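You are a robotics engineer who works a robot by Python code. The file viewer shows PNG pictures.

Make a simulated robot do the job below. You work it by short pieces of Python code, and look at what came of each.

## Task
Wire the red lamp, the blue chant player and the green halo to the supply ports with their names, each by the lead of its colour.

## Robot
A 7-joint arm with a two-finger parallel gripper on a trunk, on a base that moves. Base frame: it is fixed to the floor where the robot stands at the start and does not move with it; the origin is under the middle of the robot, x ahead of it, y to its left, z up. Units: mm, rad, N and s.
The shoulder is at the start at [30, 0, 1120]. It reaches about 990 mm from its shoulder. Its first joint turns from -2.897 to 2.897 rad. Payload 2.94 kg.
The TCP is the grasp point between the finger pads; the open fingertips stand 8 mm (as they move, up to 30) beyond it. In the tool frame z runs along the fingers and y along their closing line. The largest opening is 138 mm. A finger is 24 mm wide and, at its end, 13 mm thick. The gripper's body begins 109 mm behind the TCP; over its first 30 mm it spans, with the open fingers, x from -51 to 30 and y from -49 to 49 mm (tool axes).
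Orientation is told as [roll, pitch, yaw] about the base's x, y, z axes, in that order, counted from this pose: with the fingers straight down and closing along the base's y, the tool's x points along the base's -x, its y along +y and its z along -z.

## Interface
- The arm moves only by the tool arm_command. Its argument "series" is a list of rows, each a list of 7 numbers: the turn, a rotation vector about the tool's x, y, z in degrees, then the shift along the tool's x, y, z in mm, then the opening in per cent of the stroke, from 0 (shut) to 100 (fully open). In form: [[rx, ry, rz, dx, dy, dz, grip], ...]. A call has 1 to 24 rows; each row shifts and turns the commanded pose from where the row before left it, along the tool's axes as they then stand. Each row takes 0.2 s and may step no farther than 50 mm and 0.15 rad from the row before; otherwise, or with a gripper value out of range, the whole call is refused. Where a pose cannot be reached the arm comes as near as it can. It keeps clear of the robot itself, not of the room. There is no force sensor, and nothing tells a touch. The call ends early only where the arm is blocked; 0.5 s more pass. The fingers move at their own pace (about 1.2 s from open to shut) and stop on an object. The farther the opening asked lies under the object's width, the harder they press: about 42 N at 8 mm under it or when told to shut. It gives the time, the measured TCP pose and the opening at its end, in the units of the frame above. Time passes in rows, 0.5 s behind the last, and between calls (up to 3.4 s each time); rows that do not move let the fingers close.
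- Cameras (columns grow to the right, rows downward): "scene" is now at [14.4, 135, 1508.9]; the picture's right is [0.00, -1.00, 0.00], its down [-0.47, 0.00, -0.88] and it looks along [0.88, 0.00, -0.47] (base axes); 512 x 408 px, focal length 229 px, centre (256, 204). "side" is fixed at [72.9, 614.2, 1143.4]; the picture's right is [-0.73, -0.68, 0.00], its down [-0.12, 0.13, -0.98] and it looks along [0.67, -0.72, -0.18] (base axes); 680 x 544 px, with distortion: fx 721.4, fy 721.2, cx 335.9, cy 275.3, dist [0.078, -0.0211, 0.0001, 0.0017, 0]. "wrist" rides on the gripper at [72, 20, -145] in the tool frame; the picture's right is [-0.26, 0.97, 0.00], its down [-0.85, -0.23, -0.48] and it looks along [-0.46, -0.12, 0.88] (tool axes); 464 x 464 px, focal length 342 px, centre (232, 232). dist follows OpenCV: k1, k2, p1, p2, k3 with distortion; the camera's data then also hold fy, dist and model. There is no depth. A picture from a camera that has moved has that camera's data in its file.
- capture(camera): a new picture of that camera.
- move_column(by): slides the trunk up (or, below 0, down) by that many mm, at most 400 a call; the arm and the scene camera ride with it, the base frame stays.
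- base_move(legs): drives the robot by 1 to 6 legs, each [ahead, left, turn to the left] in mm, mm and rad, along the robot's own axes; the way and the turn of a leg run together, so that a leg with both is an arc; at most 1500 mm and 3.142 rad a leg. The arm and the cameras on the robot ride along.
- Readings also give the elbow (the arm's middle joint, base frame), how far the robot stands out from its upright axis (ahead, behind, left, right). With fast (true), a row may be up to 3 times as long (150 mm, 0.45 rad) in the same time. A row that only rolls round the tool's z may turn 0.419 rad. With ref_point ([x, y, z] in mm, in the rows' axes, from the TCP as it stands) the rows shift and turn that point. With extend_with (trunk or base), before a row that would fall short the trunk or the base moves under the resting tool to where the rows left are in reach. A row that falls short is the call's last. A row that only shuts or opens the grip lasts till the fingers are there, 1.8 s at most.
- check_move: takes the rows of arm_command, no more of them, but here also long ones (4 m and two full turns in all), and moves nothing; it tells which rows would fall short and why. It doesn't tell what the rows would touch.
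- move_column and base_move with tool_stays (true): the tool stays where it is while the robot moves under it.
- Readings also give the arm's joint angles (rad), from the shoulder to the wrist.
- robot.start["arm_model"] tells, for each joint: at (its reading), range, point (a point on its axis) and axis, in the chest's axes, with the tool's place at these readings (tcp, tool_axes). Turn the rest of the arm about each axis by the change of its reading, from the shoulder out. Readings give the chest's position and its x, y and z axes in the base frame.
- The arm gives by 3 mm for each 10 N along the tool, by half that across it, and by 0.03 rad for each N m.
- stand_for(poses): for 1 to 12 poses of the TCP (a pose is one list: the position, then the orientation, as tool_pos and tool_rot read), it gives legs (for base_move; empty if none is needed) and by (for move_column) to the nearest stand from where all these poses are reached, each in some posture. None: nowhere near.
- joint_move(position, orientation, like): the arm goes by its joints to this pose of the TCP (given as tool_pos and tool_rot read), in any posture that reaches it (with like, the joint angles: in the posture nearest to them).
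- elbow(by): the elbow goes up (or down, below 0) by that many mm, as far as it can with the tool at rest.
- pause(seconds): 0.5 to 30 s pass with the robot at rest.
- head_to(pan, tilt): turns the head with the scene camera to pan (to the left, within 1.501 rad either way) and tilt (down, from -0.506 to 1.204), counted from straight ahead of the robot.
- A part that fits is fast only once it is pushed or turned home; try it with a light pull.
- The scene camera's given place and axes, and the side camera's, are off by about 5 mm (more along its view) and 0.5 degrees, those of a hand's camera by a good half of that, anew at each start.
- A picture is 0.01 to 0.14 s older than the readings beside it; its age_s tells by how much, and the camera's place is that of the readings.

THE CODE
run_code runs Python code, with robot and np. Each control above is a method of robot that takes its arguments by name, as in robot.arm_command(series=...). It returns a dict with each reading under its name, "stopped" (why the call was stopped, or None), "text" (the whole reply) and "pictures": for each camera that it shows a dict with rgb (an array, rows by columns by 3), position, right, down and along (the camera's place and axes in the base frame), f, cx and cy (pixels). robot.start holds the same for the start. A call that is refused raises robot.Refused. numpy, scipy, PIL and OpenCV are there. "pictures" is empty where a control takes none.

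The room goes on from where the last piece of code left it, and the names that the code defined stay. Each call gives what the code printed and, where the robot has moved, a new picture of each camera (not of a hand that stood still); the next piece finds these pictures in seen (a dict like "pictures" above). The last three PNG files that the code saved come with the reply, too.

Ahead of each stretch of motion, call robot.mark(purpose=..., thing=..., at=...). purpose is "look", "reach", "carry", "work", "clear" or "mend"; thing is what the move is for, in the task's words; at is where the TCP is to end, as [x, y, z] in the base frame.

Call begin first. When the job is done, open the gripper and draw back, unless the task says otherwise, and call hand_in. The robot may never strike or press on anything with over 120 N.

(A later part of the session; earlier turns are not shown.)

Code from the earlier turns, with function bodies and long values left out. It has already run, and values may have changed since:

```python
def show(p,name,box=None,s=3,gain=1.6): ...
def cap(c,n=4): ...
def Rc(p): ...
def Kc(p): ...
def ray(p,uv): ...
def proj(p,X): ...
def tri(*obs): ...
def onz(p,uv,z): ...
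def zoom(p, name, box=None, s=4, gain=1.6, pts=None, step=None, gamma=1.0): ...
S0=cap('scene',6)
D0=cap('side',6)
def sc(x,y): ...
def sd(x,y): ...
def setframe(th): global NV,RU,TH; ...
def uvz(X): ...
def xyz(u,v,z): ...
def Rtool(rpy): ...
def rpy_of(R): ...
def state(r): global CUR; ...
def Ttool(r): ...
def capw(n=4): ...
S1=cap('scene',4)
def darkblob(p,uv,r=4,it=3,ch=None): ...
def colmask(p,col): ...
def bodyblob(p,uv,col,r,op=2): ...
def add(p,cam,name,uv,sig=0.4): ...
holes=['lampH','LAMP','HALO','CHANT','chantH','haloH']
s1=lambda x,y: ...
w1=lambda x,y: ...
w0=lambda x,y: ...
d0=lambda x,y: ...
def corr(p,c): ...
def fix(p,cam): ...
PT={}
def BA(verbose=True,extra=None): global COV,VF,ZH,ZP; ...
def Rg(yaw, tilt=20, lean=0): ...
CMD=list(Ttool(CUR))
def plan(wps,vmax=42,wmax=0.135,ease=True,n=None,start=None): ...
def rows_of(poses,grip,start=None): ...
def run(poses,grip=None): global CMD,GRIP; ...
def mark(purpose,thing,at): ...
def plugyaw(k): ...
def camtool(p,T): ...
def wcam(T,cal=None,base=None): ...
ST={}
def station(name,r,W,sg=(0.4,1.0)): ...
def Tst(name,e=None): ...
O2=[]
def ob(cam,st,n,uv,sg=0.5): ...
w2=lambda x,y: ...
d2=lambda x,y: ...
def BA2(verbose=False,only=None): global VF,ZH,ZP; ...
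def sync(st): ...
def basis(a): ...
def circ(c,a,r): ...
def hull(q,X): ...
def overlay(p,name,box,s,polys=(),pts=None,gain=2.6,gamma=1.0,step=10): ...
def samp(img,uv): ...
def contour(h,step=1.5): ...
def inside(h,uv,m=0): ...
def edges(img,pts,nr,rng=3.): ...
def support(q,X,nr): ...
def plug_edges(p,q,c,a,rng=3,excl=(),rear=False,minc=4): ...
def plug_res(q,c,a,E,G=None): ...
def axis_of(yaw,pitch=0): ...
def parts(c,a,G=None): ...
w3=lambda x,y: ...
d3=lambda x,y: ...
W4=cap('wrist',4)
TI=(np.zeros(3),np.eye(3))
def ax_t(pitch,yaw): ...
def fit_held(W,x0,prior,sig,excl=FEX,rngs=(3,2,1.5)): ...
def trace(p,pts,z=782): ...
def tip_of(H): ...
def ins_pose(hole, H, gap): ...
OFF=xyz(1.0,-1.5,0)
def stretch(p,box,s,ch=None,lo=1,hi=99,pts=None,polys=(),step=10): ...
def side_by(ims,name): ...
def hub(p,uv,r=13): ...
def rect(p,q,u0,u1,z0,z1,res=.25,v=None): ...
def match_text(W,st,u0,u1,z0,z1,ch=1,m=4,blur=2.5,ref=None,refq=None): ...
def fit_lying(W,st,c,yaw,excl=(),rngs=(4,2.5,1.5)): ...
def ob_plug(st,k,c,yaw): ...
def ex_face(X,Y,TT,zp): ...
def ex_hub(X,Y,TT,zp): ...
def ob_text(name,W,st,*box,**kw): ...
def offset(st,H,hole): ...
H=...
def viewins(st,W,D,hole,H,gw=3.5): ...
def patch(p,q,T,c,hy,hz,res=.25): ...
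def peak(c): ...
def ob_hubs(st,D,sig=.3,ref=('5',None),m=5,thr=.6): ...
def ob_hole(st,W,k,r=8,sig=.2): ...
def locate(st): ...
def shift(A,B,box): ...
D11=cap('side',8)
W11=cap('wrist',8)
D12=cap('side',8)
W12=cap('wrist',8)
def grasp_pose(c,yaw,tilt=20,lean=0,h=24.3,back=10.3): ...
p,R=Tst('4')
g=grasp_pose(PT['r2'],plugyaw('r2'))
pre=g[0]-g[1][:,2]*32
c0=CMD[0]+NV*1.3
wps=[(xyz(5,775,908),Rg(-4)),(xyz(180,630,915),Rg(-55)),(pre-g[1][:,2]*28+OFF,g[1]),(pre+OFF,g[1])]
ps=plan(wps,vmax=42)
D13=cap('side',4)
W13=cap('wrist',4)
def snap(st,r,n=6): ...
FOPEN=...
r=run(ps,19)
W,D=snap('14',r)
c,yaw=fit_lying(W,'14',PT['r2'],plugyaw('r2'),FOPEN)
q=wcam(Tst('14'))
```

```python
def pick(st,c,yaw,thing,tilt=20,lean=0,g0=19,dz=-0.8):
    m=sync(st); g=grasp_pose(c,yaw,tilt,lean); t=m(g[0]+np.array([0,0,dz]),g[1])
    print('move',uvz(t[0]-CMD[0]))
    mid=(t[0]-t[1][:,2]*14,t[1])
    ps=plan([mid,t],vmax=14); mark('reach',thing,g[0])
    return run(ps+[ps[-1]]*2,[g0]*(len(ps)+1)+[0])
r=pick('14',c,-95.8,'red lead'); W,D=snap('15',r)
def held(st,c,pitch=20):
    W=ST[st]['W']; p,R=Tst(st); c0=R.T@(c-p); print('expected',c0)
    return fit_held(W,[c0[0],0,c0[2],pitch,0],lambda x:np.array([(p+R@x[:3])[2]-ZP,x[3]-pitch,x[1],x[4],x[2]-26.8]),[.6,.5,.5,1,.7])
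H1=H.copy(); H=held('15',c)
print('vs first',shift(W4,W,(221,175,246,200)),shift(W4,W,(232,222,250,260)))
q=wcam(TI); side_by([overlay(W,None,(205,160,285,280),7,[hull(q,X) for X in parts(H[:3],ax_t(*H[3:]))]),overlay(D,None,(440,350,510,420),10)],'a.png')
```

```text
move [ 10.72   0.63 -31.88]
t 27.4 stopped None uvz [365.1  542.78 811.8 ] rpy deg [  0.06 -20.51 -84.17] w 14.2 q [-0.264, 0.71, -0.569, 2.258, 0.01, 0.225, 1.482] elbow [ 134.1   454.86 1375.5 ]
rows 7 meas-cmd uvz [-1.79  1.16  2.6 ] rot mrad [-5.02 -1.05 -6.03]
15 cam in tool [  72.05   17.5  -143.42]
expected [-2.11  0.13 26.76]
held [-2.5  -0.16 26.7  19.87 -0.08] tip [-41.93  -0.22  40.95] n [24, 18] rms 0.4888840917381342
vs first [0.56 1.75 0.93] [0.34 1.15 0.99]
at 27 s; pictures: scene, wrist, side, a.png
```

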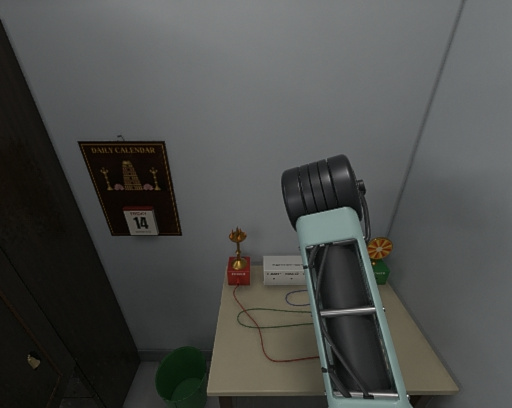

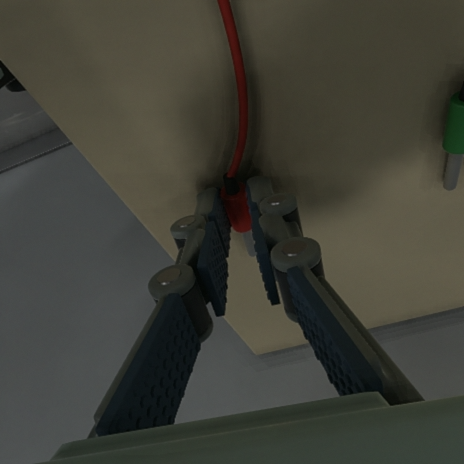

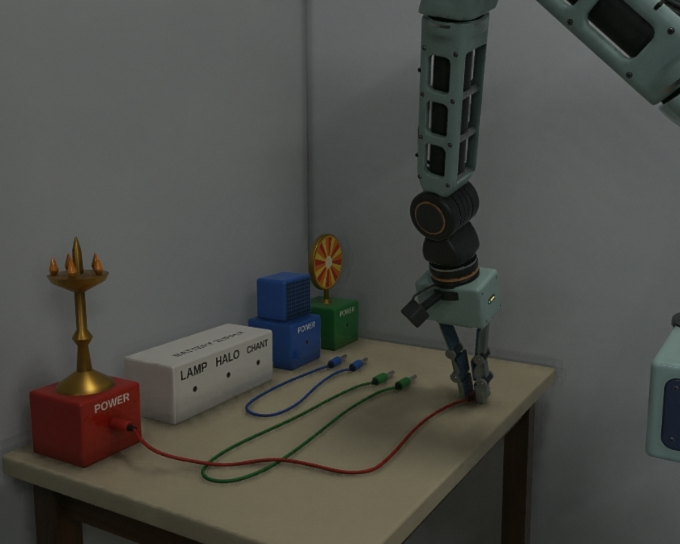

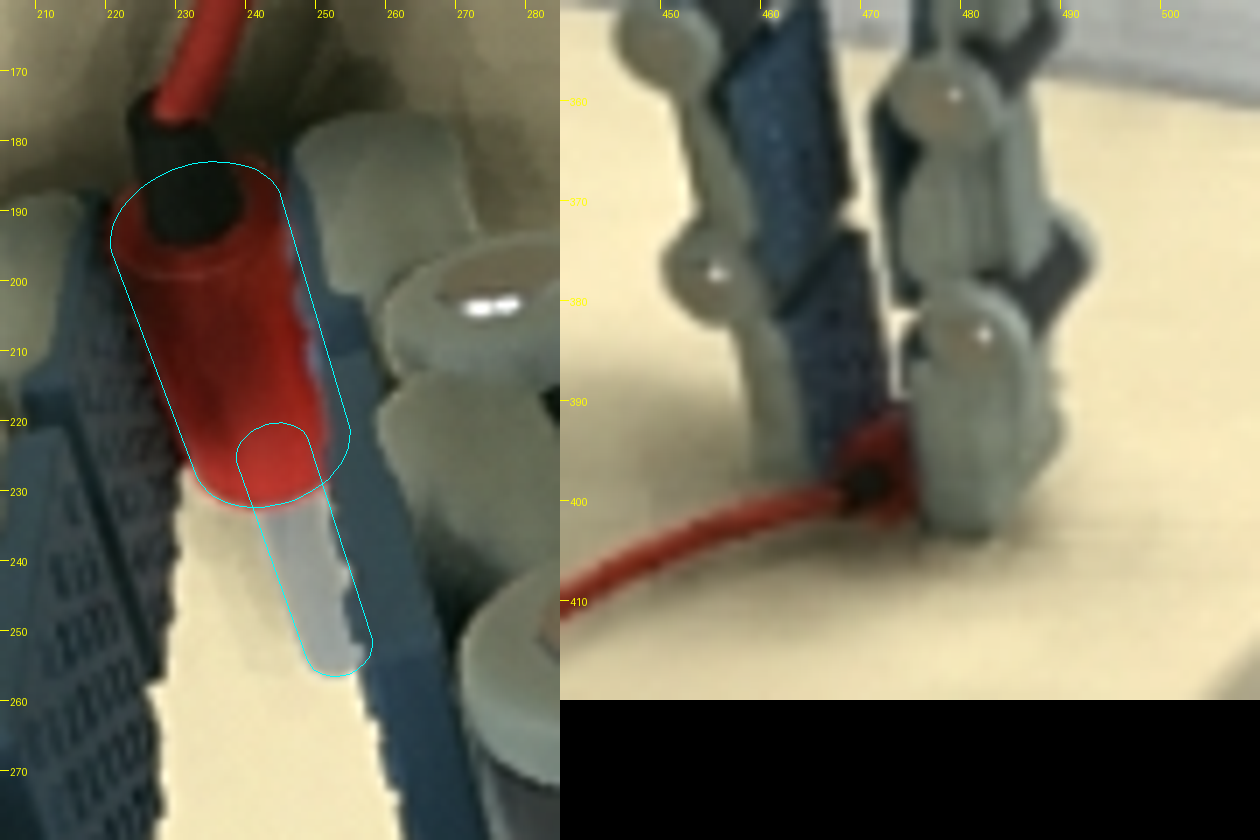

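```python
g=ins_pose('LAMP',H,8); o=xyz(-2.5,-2.5,0.7)
wps=[(CMD[0]+xyz(-8,2,45),CMD[1]),(xyz(265,625,905),Rg(-58)),(xyz(135,730,875),Rg(-8)),(g[0]+o,g[1])]
ps=plan(wps,vmax=34); ps.append(ps[-1]); print(len(ps)); print(np.array([uvz(p[0]) for p in ps])[-6:])
ck=robot.check_move(series=rows_of(ps,0))['text']; print(ck)
assert ck.startswith('every')
mark('carry','red lead',g[0])
r=run(ps,0); W,D=snap('16',r,8)
viewins('16',W,D,'LAMP',H,2.2); offset('16',H,'LAMP')
```

```text
18
[[158.01 703.51 885.75]
 [138.28 725.34 876.88]
 [125.03 752.24 862.43]
 [119.59 771.77 849.31]
 [117.57 779.96 843.81]
 [117.57 779.96 843.81]]
every row is in reach
t 31.3 stopped None uvz [117.66 782.16 844.  ] rpy deg [  0.11 -19.94  12.03] w 14.2 q [-0.072, 0.723, 0.084, 1.815, -0.354, 0.276, 0.447] elbow [ 160.59  464.8  1366.2 ]
rows 18 meas-cmd uvz [0.09 2.2  0.19] rot mrad [ 2.08 -0.73 -2.95]
16 cam in tool [  73.88   21.09 -145.79]
tip-hole uvz [-2.83 -9.15  0.88] axis deg right,up [0.25 0.01]
at 31 s; pictures: scene, wrist, side, a.png, b.png
```

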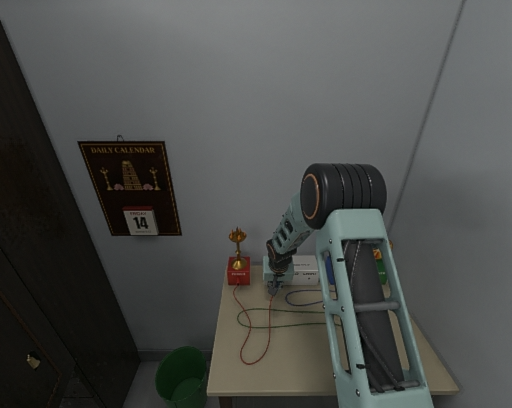

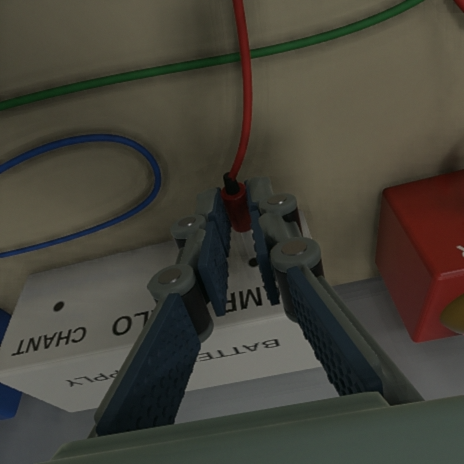

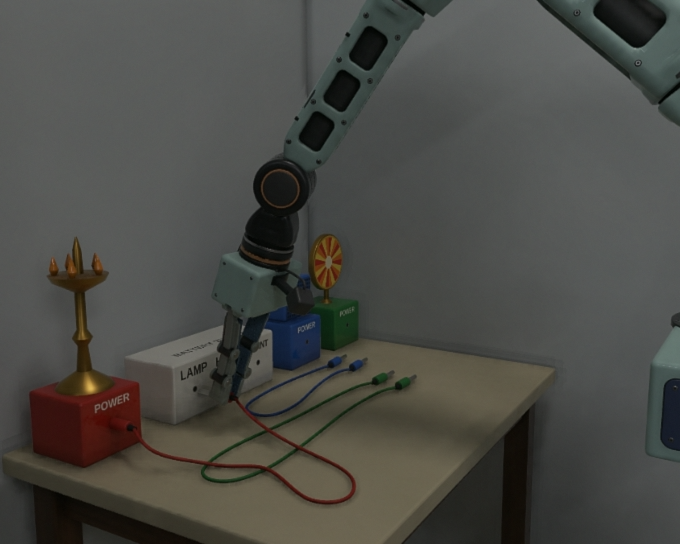

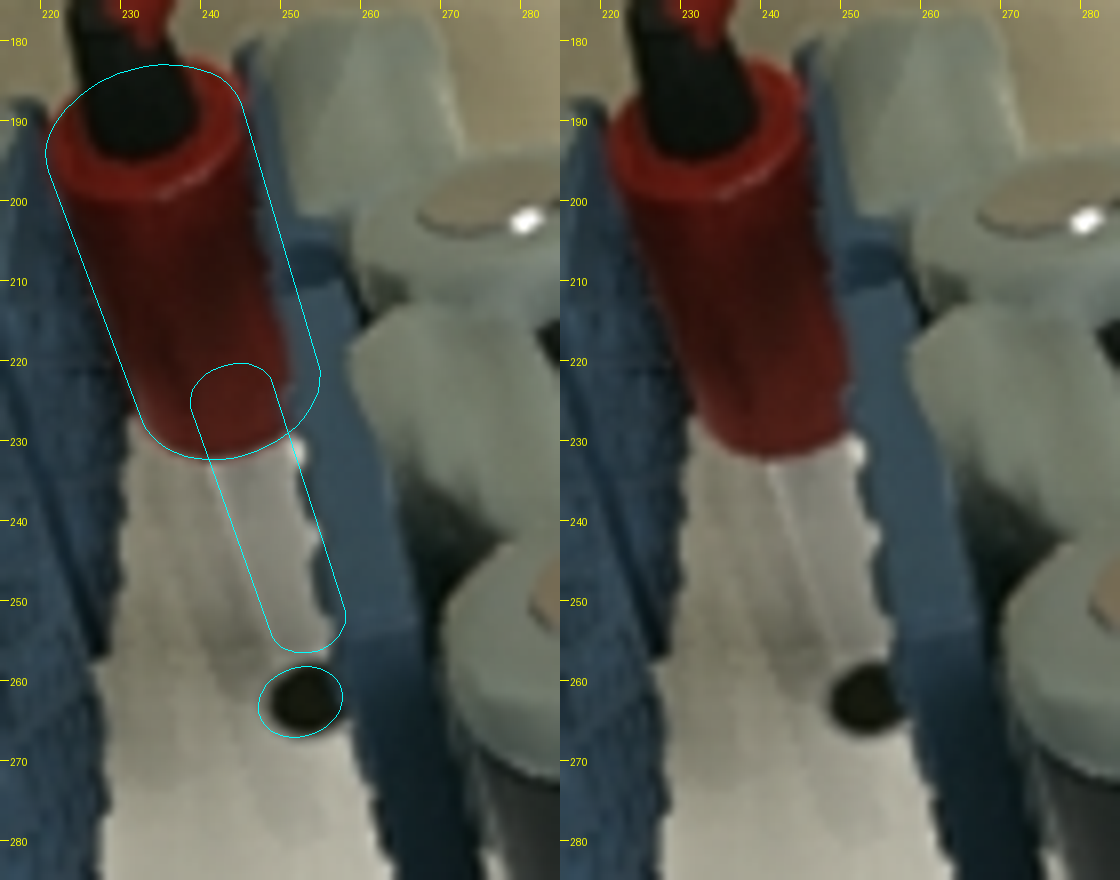

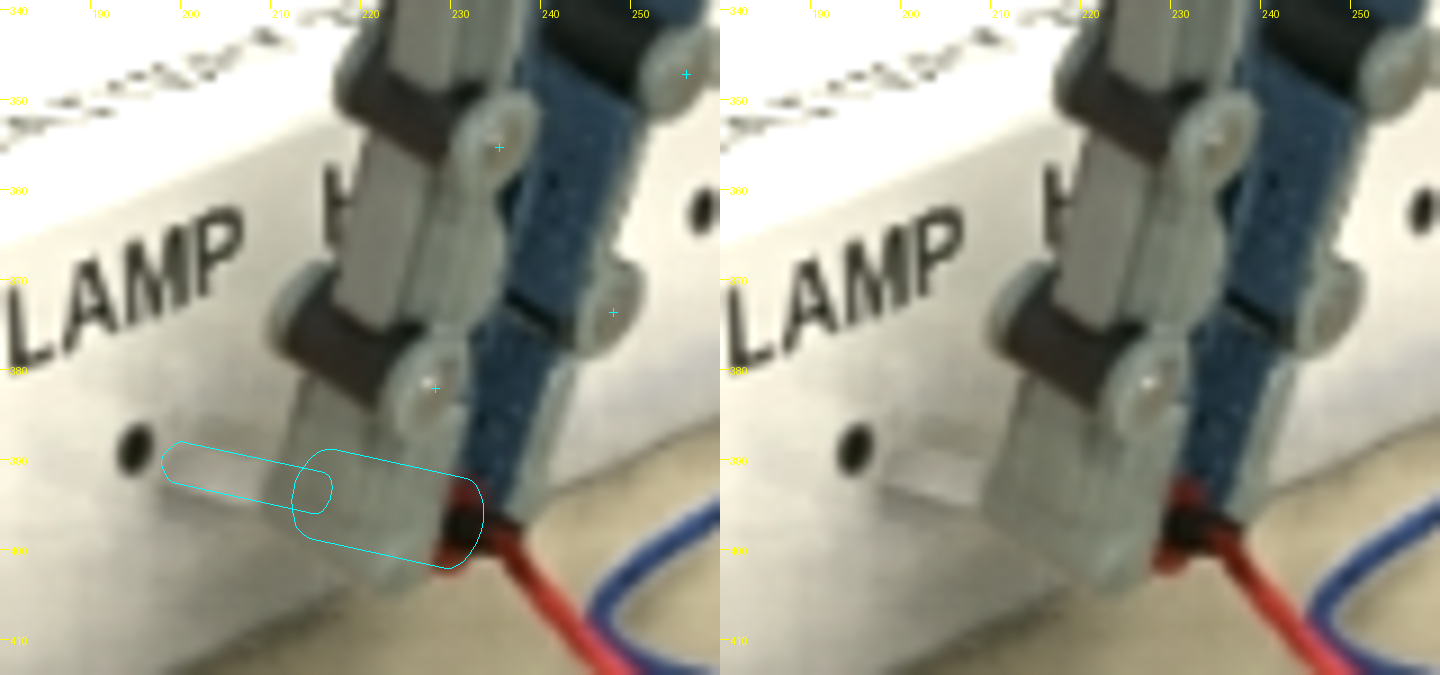

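```python
ob_hubs('16',D,thr=.75); ob_hole('16',W,'CHANT'); ob('wrist','16','LAMP',(253.5,262.3),.3)
O2[:]=[o for o in O2 if not(o[2]=='#h2-' and o[1] not in ('4','5'))]
BA2(2,only=holes)
e=offset('16',H,'LAMP')
for s in ('7','8','12'): offset(s,H1,'lampH')
viewins('16',W,D,'LAMP',H,2.2)
```

```text
#h1+ 0.83 0.29 0.02; #h2+ 0.88 0.26 -0.2; #h1- 0.83 0.44 -0.34; #h2- 0.73 0.81 0.21; 
CHANT [ 58.8  306.51] [-0.12 -0.17]
cost 52.2 491 TH 12.16 VF,ZH,ZP,fw [843.59 818.98 786.79  11.76] sd [1.6  0.65 0.81 0.78 0.13]
{'wrist': array([-2.42, -0.15,  3.12, -5.03,  3.95,  0.21]), 'side': array([ 2.71,  3.47,  0.72, -3.53,  4.6 , -2.35]), 'scene': array([-2.33,  3.54, -7.34,  3.57, -0.02,  0.16])} [0.24 0.4  0.7  1.41 1.3  1.01]
fingers {'a': array([15.73, 28.25]), 'o': array([69.56,  7.66]), 'b': array([13.64, 27.73])}
CHANT [260.48 843.57 818.98] [0.64 0.54 0.82]
HALO [190.46 843.6  818.98] [0.63 0.55 0.82]
LAMP [119.89 843.54 818.99] [0.61 0.37 0.81]
chantH [395.72 843.58 818.98] [0.7  0.69 0.82]
haloH [531.02 843.61 818.95] [0.83 0.83 0.82]
lampH [-20.1  843.63 819.  ] [0.66 0.38 0.81]
#h1+ [12.83 20.28 -9.15] [0.32 0.14 0.81]
#h1- [ 12.87 -20.06  -9.18] [0.32 0.16 0.81]
#h2+ [ 12.83  21.18 -48.78] [0.33 0.13 0.76]
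#h2- [ 12.81 -21.05 -48.86] [0.33 0.17 0.79]
#rear [10.9   0.2  22.02] [0.48 0.3  1.1 ]
{'13': [0.0, -0.0, -0.0, 0.0, 0.0, 0.0], '14': [0.0, 0.0, 0.0, -0.0, -0.0, 0.0], '15': [-0.0, -0.0, 0.0, -0.0, -0.0, 0.0], '16': [0.4, -0.2, -0.2, -0.1, 0.1, -0.1]}
('side', '16', {'#h1+': [0.0, -0.1], '#h2+': [0.0, 0.1], '#h1-': [0.1, 0.1]})
('wrist', '16', {'CHANT': [0.0, -0.0], 'LAMP': [-0.1, -0.0]})
tip-hole uvz [-2.14 -8.5   0.55] axis deg right,up [0.26 0.01]
tip-hole uvz [-0.83  6.97  0.12] axis deg right,up [0.24 0.04]
tip-hole uvz [-0.46 26.54 -0.09] axis deg right,up [ 0.2  -0.16]
tip-hole uvz [-0.65 29.85  0.19] axis deg right,up [ 0.31 -0.02]
at 31 s; pictures: a.png, b.png
```

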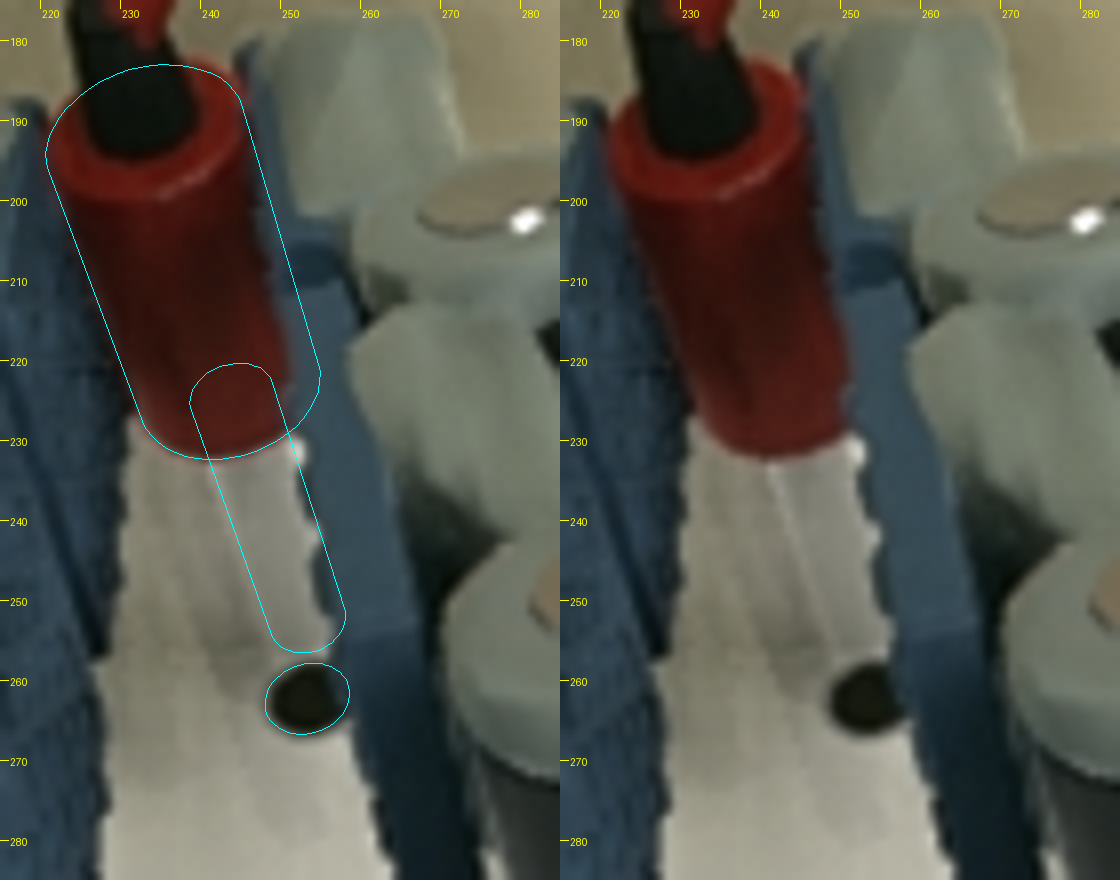

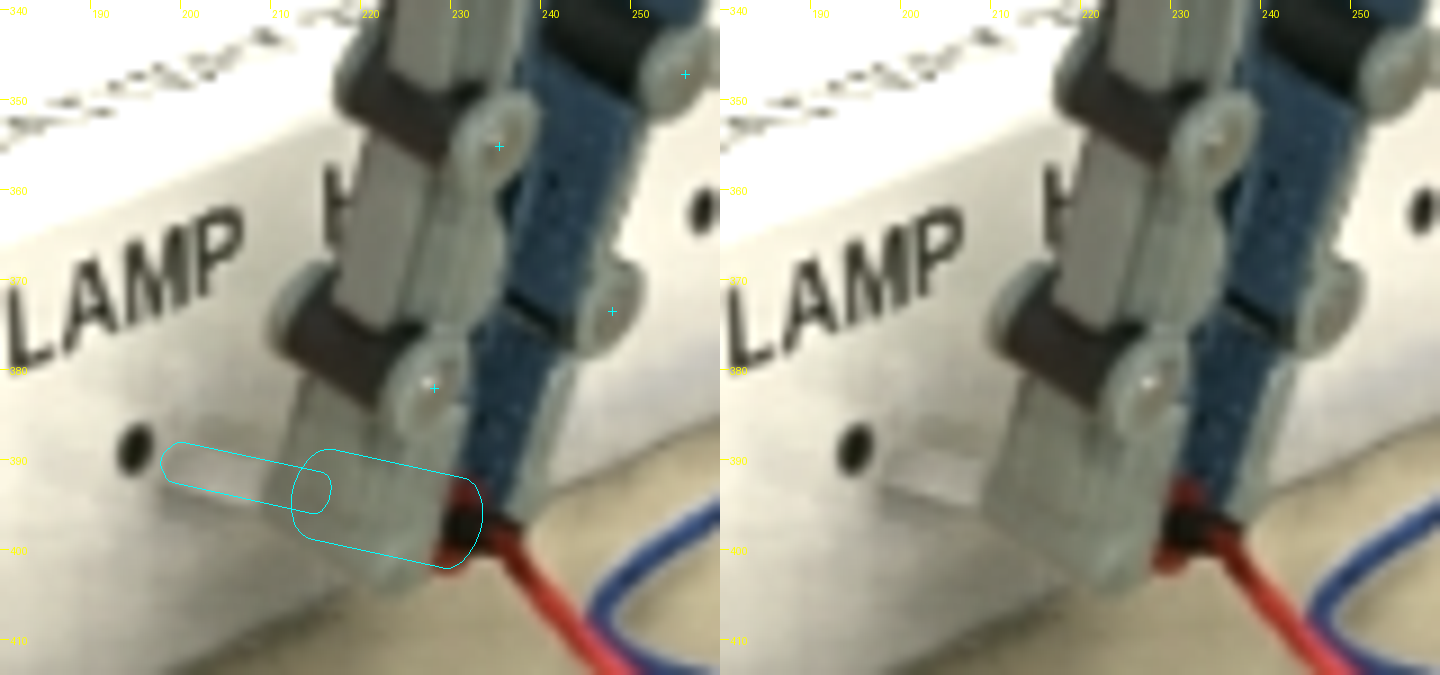

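```python
def feed(st,H,hole,thing,aim=(-0.3,0.3),depth=7):
    e=uvz(offset(st,H,hole)); lat=xyz(aim[0]-e[0],0,aim[1]-e[2]); gap=-e[1]; c0=CMD[0].copy()
    mark('work',thing,Tst(st)[0]+lat+NV*(gap+depth))
    seq=[(0.7,0.25*gap),(1,0.55*gap),(1,gap-1),(1,gap+1.5),(1,gap+4),(1,gap+depth)]
    return run([(c0+lat*a+NV*s,CMD[1]) for a,s in seq],0)
r=feed('16',H,'LAMP','red lead'); W,D=snap('17',r)
def ob_hubs3(st,D,**k):
    n=len(O2); ob_hubs(st,D,thr=.72,**k); O2[n:]=[o for o in O2[n:] if o[2]!='#h2-']
ob_hubs3('17',D); ob_hole('17',W,'CHANT'); locate('17'); offset('17',H,'LAMP')
print('plug in grip',shift(ST['16']['W'],W,(221,177,246,202)))
viewins('17',W,D,'LAMP',H,2.2)
```

```text
tip-hole uvz [-2.14 -8.5   0.55] axis deg right,up [0.26 0.01]
t 32.8 stopped None uvz [119.81 797.46 844.3 ] rpy deg [  0.11 -19.94  12.03] w 14.2 q [-0.054, 0.75, 0.099, 1.756, -0.351, 0.307, 0.426] elbow [ 166.33  473.18 1361.2 ]
rows 6 meas-cmd uvz [0.32 2.01 0.73] rot mrad [ 2.08 -0.73 -2.95]
17 cam in tool [  73.34   20.44 -145.28]
#h1+ 0.84 -0.04 0.64; #h2+ 0.9 0.06 0.57; #h1- 0.88 -0.08 0.54; #h2- 0.6 0.32 0.78; 
CHANT [ 47.85 294.98] [0.46 0.41]
located 17 [119.72 797.1  843.7 ] e [ 0.17 -0.26 -0.47 -0.55 -0.1  -1.03] cost 1.6 true-cmd [0.23 1.65 0.13]
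tip-hole uvz [0.21 6.94 0.5 ] axis deg right,up [0.31 0.06]
plug in grip [ 0.01 -0.12  0.98]
at 33 s; pictures: scene, wrist, side, a.png, b.png
```

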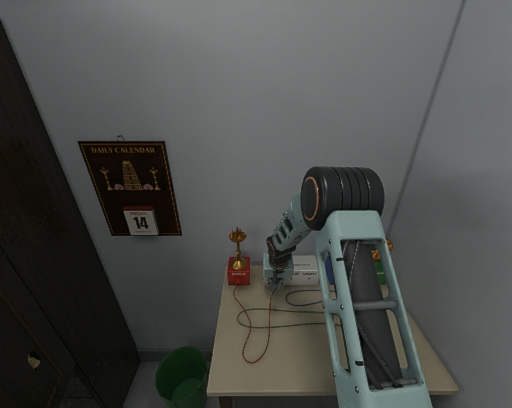

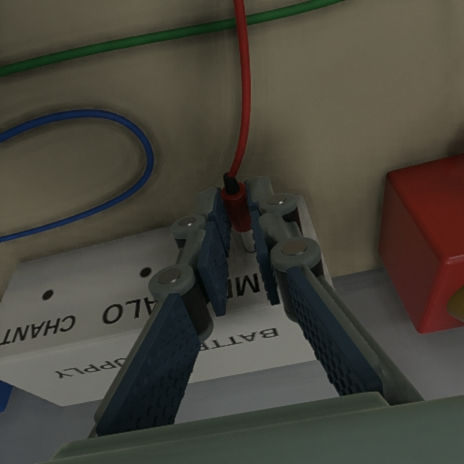

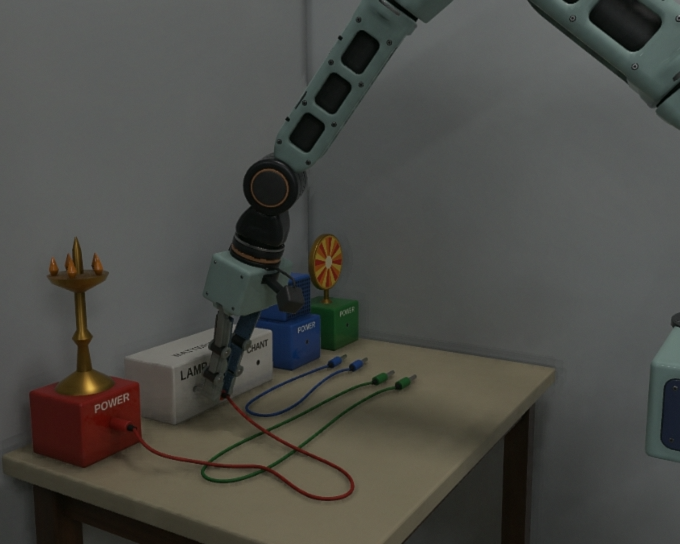

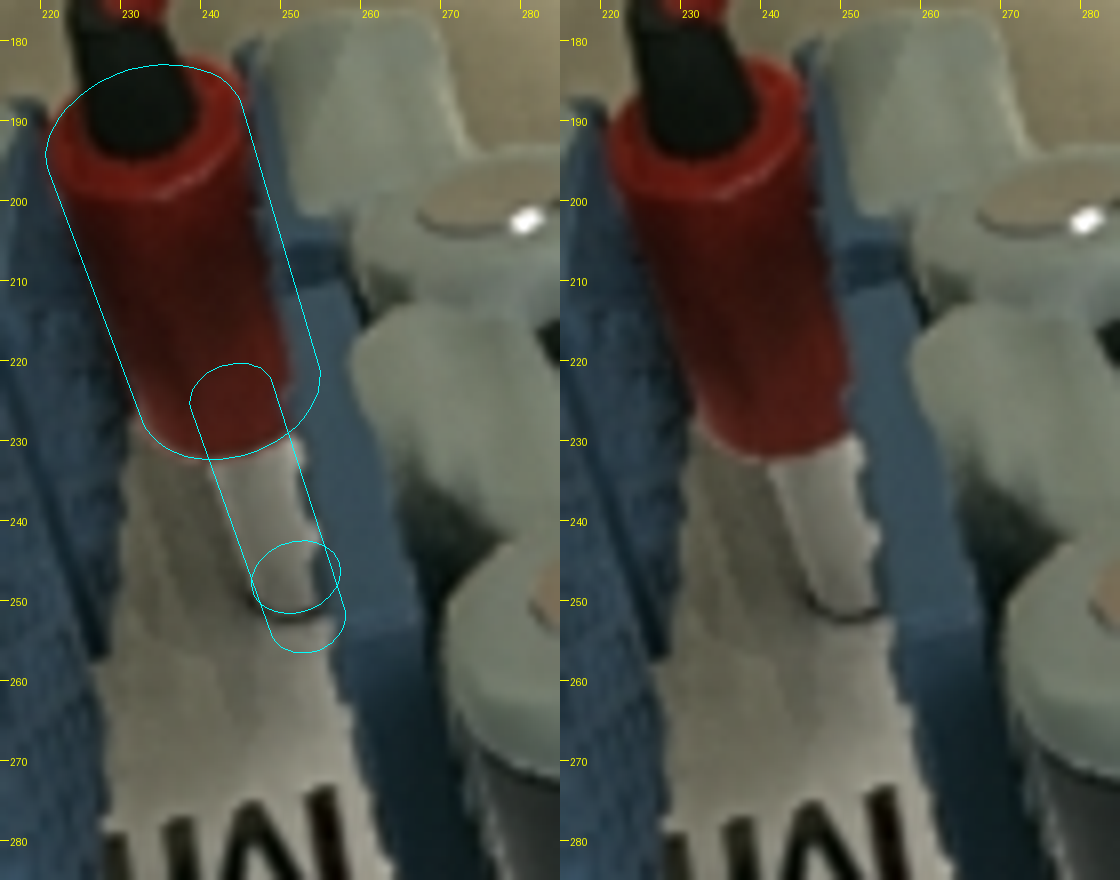

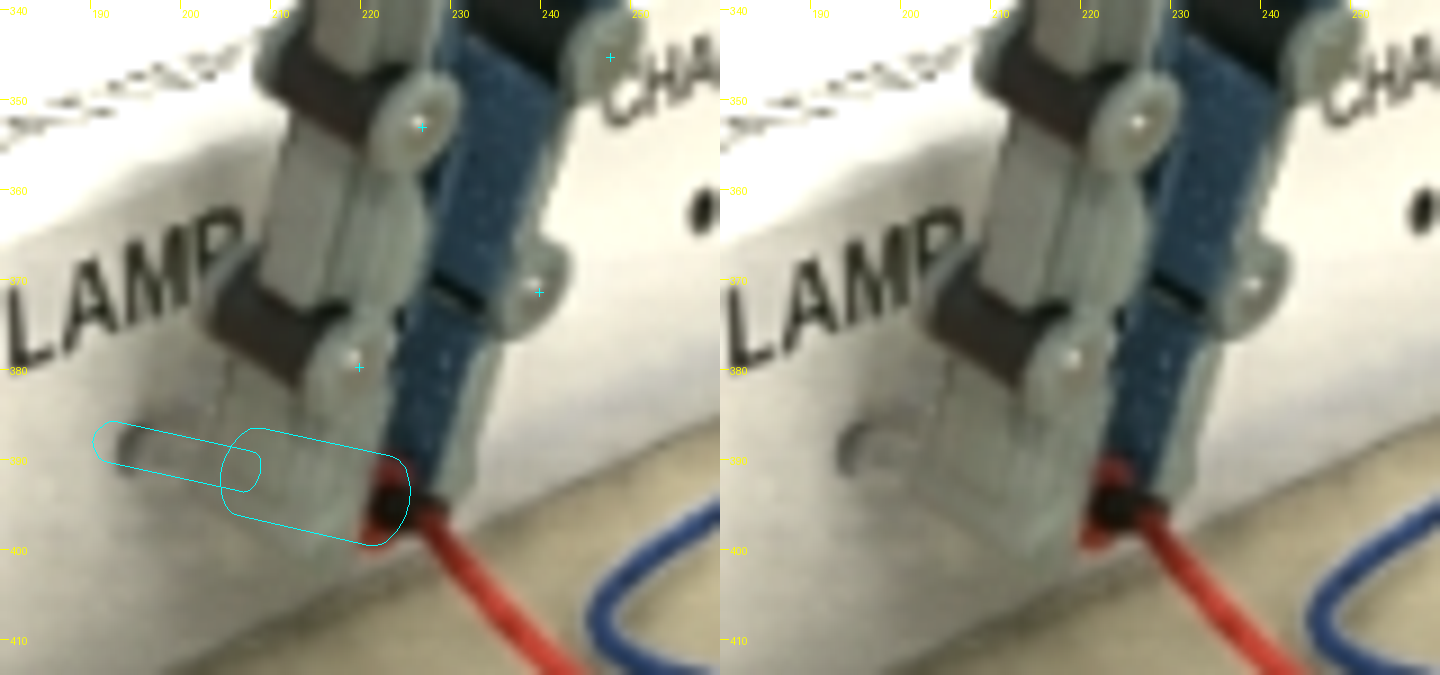

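```python
def home(st,H,hole,thing,obs,over=7.8):
    n=int(st); e=uvz(offset(st,H,hole)); rem=29.8-e[1]; c0=CMD[0].copy(); free=uvz(Tst(st)[0]-CMD[0])[1]
    mark('work',thing,Tst(st)[0]+NV*rem)
    r=run([(c0+NV*s,CMD[1]) for s in (4,10,16,rem,rem+3,rem+5.5,rem+over,rem+over)],0)
    a=str(n+1); W,D=snap(a,r); obs(a,W,D); locate(a); d=uvz(offset(a,H,hole))[1]
    print('plug in grip',shift(ST[st]['W'],W,(221,177,246,202)))
    if d<29.0: print('NOT HOME'); return False
    return tug(a,H,hole,thing,obs,free)
def tug(a,H,hole,thing,obs,free):
    back=free-uvz(Tst(a)[0]-CMD[0])[1]+1.6; c0=CMD[0].copy(); print('back',back)
    mark('work',thing,Tst(a)[0])
    r=run([(c0-NV*back*f_,CMD[1]) for f_ in (.45,.8,1)],0)
    b=str(int(a)+1); W,D=snap(b,r); obs(b,W,D); locate(b); offset(b,H,hole)
    print('plug in grip',shift(ST[a]['W'],W,(221,177,246,202))); return True
def obs(a,W,D): ob_hubs3(a,D); ob_hole(a,W,'CHANT'); ob_hole(a,W,'HALO')
home('17',H,'LAMP','red lead',obs)
print('supply',shift(D0,ST['18']['D'],(122,345,170,420)))
```

```text
tip-hole uvz [0.21 6.94 0.5 ] axis deg right,up [0.31 0.06]
t 34.5 stopped None uvz [120.28 820.07 843.4 ] rpy deg [ -0.06 -18.91  12.32] w 14.2 q [-0.03, 0.808, 0.131, 1.639, -0.337, 0.393, 0.387] elbow [ 171.13  483.6  1343.2 ]
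rows 8 meas-cmd uvz [ 0.79 -6.04 -0.17] rot mrad [-4.5  16.26  1.04]
18 cam in tool [  72.49   20.74 -145.78]
#h1+ 0.88 0.85 0.12; #h2+ 0.86 1.12 -0.24; #h1- 0.88 1.0 0.04; #h2- 0.68 1.3 0.34; 
CHANT [ 23.47 276.18] [-0.18 -0.06]
HALO [128.88 251.3 ] [ 0.35 -0.08]
located 18 [120.17 820.5  843.17] e [ 0.69 -0.27 -0.45 -0.29  0.34 -0.77] cost 3.4 true-cmd [ 0.69 -5.6  -0.4 ]
tip-hole uvz [ 0.49 29.88 -1.03] axis deg right,up [ 0.03 -1.02]
plug in grip [-0.18 -0.49  0.97]
back 8.84959646808188
t 35.3 stopped None uvz [120.41 819.73 843.1 ] rpy deg [  0.11 -19.71  12.32] w 14.2 q [-0.033, 0.796, 0.124, 1.662, -0.34, 0.363, 0.394] elbow [ 169.97  483.44 1346.4 ]
rows 3 meas-cmd uvz [ 0.93  2.48 -0.47] rot mrad [1.23 3.18 2.05]
19 cam in tool [  71.67   21.39 -146.19]
#h1+ 0.82 0.47 0.31; #h2+ 0.84 0.46 0.16; #h1- 0.79 0.39 -0.34; #h2- 0.65 0.1 0.57; 
CHANT [ 23.37 276.47] [0.63 0.38]
HALO [128.89 251.38] [1.07 0.45]
located 19 [120.17 820.04 843.18] e [ 0.3  -0.55 -0.48 -0.29  0.52 -1.12] cost 5.4 true-cmd [ 0.68  2.79 -0.39]
tip-hole uvz [ 0.39 29.76 -0.29] axis deg right,up [ 0.01 -0.23]
plug in grip [0.07 0.18 0.99]
supply [ 0.02 -0.    1.  ]
at 35 s; pictures: scene, wrist, side
```

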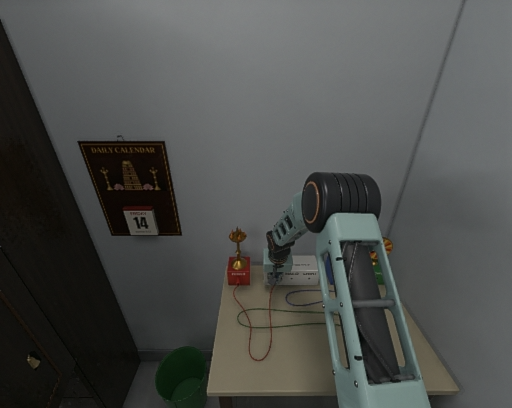

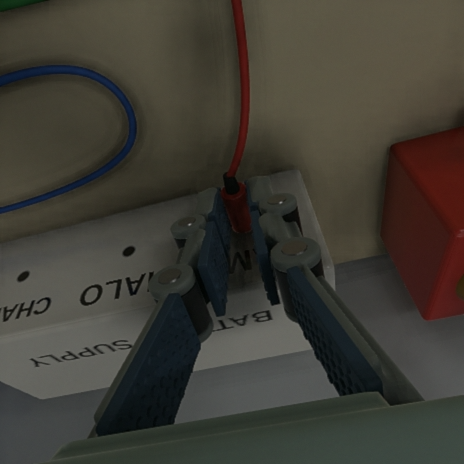

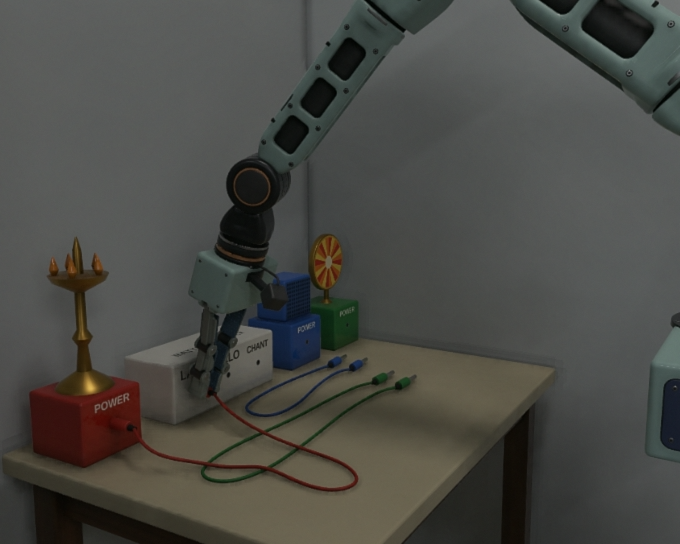

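```python
qs=fix(D0,'side'); S1c=fix(S1,'scene'); S0c=fix(S0,'scene')
for k,a,b in [('FLt',(683,178),(467,93)),('FRt',(779,177),(560,63)),('BLt',(660,128),(349,76)),('FLb',(677,236),(467,243))]:
    X,e=tri((S1c,s1(*a)),(qs,d0(*b))); print(k,uvz(X),e)
for k in ('b1','b2','g1','g2'):
    u=proj(qs,PT[k])[0].astype(int); print(k,uvz(PT[k]),round(plugyaw(k),1),shift(D0,ST['19']['D'],(u[0]-9,u[1]-7,u[0]+11,u[1]+7)))
def boxpts(x,y,z): return np.array([[a,b,c] for a in x for b in y for c in z],float)
p,R=Tst('14'); D=ST['14']['D']
B=boxpts((-30,30),(-49,49),(-109,-175))
cube=[xyz(*q) for q in boxpts((396-35,396+35),(853.5,923.5),(858,928))]
im1=overlay(D,None,(390,230,520,400),6,[hull(qs,p+B@R.T)],pts=proj(qs,p+B@R.T))
im2=overlay(D0,None,(235,255,345,385),6,[hull(qs,cube)],pts=proj(qs,cube))
side_by([im1,im2],'a.png')
```

```text
FLt [355.4  855.5  924.85] [0.4, 0.4]
FRt [429.01 857.6  924.93] [0.7, 0.7]
BLt [355.2  914.35 926.36] [0.2, 0.2]
FLb [363.37 862.04 860.18] [0.3, 0.3]
b1 [411.8  798.79 786.82] -86.6 [ 0.   -0.01  1.  ]
b2 [414.44 759.58 786.79] -86.9 [-0.01 -0.02  1.  ]
g1 [372.31 692.97 786.96] -92.2 [-0.12 -0.06  0.99]
g2 [370.26 653.46 786.88] -92.3 [ 0.05 -0.03  1.  ]
at 35 s; pictures: a.png
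```

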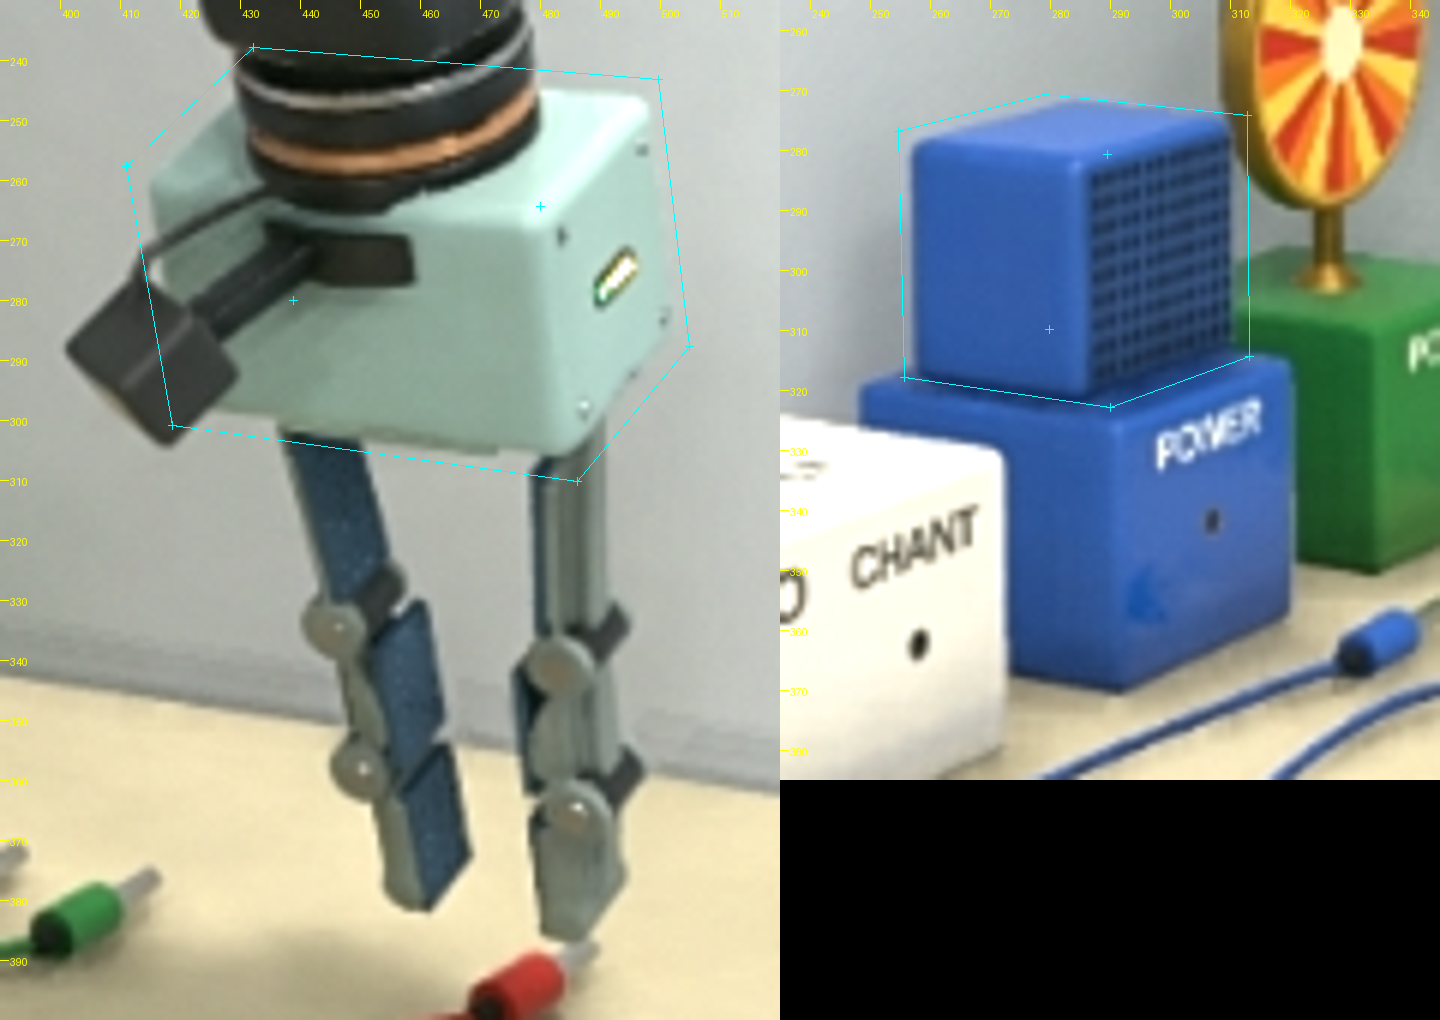

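```python
def release(thing,fwd=1.2):
    c0=CMD[0]+NV*fwd; z=CMD[1][:,2]; R=CMD[1]
    mark('clear',thing,c0-z*30)
    return run([(c0,R),(c0,R),(c0-z*8,R),(c0-z*30,R)],[0,19,19,19])
def go(wps,grip,purpose,thing,vmax=42,settle=1):
    ps=plan(wps,vmax=vmax); ps+= [ps[-1]]*settle
    ck=robot.check_move(series=rows_of(ps,grip))['text']; print(len(ps),ck); assert ck.startswith('every')
    mark(purpose,thing,ps[-1][0]); return run(ps,grip)
release('red lead')
g=grasp_pose(PT['b1'],plugyaw('b1')); pre=g[0]-g[1][:,2]*32; o=xyz(0.5,-1.5,0)
r=go([(xyz(150,780,903),Rg(-6)),(xyz(290,765,912),Rg(-58)),(pre-g[1][:,2]*28+o,g[1]),(pre+o,g[1])],19,'reach','blue lead',settle=0)
W,D=snap('20',r)
c,yaw=fit_lying(W,'20',PT['b1'],plugyaw('b1'),FOPEN)
q=wcam(Tst('20')); overlay(W,'a.png',(150,80,400,280),5,[hull(q,X) for X in parts(c,axis_of(yaw))],gain=2.5,pts=proj(q,PT['chantH']))
overlay(D,'b.png',(160,220,420,420),4.5,gain=2)
```

```text
t 36.9 stopped None uvz [122.23 811.05 871.5 ] rpy deg [  0.11 -19.71  12.32] w 26.3 q [-0.017, 0.724, 0.14, 1.703, -0.328, 0.393, 0.38] elbow [ 173.59  469.36 1365.6 ]
rows 4 meas-cmd uvz [ 2.72  2.8  -0.28] rot mrad [1.23 3.18 2.05]
15 every row is in reach
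t 40.4 stopped None uvz [392.56 796.16 842.6 ] rpy deg [ -0.06 -19.82 -74.66] w 26.3 q [-0.037, 0.984, -0.379, 1.333, -0.035, 0.777, 1.365] elbow [ 185.54  523.87 1293.4 ]
rows 15 meas-cmd uvz [1.46 0.13 1.44] rot mrad [ 2.7   1.72 -4.12]
20 cam in tool [  73.23   18.06 -146.32]
lying [412.33 798.4  786.79] -87.3 rms 0.43 101
at 40 s; pictures: scene, wrist, side, a.png, b.png
```

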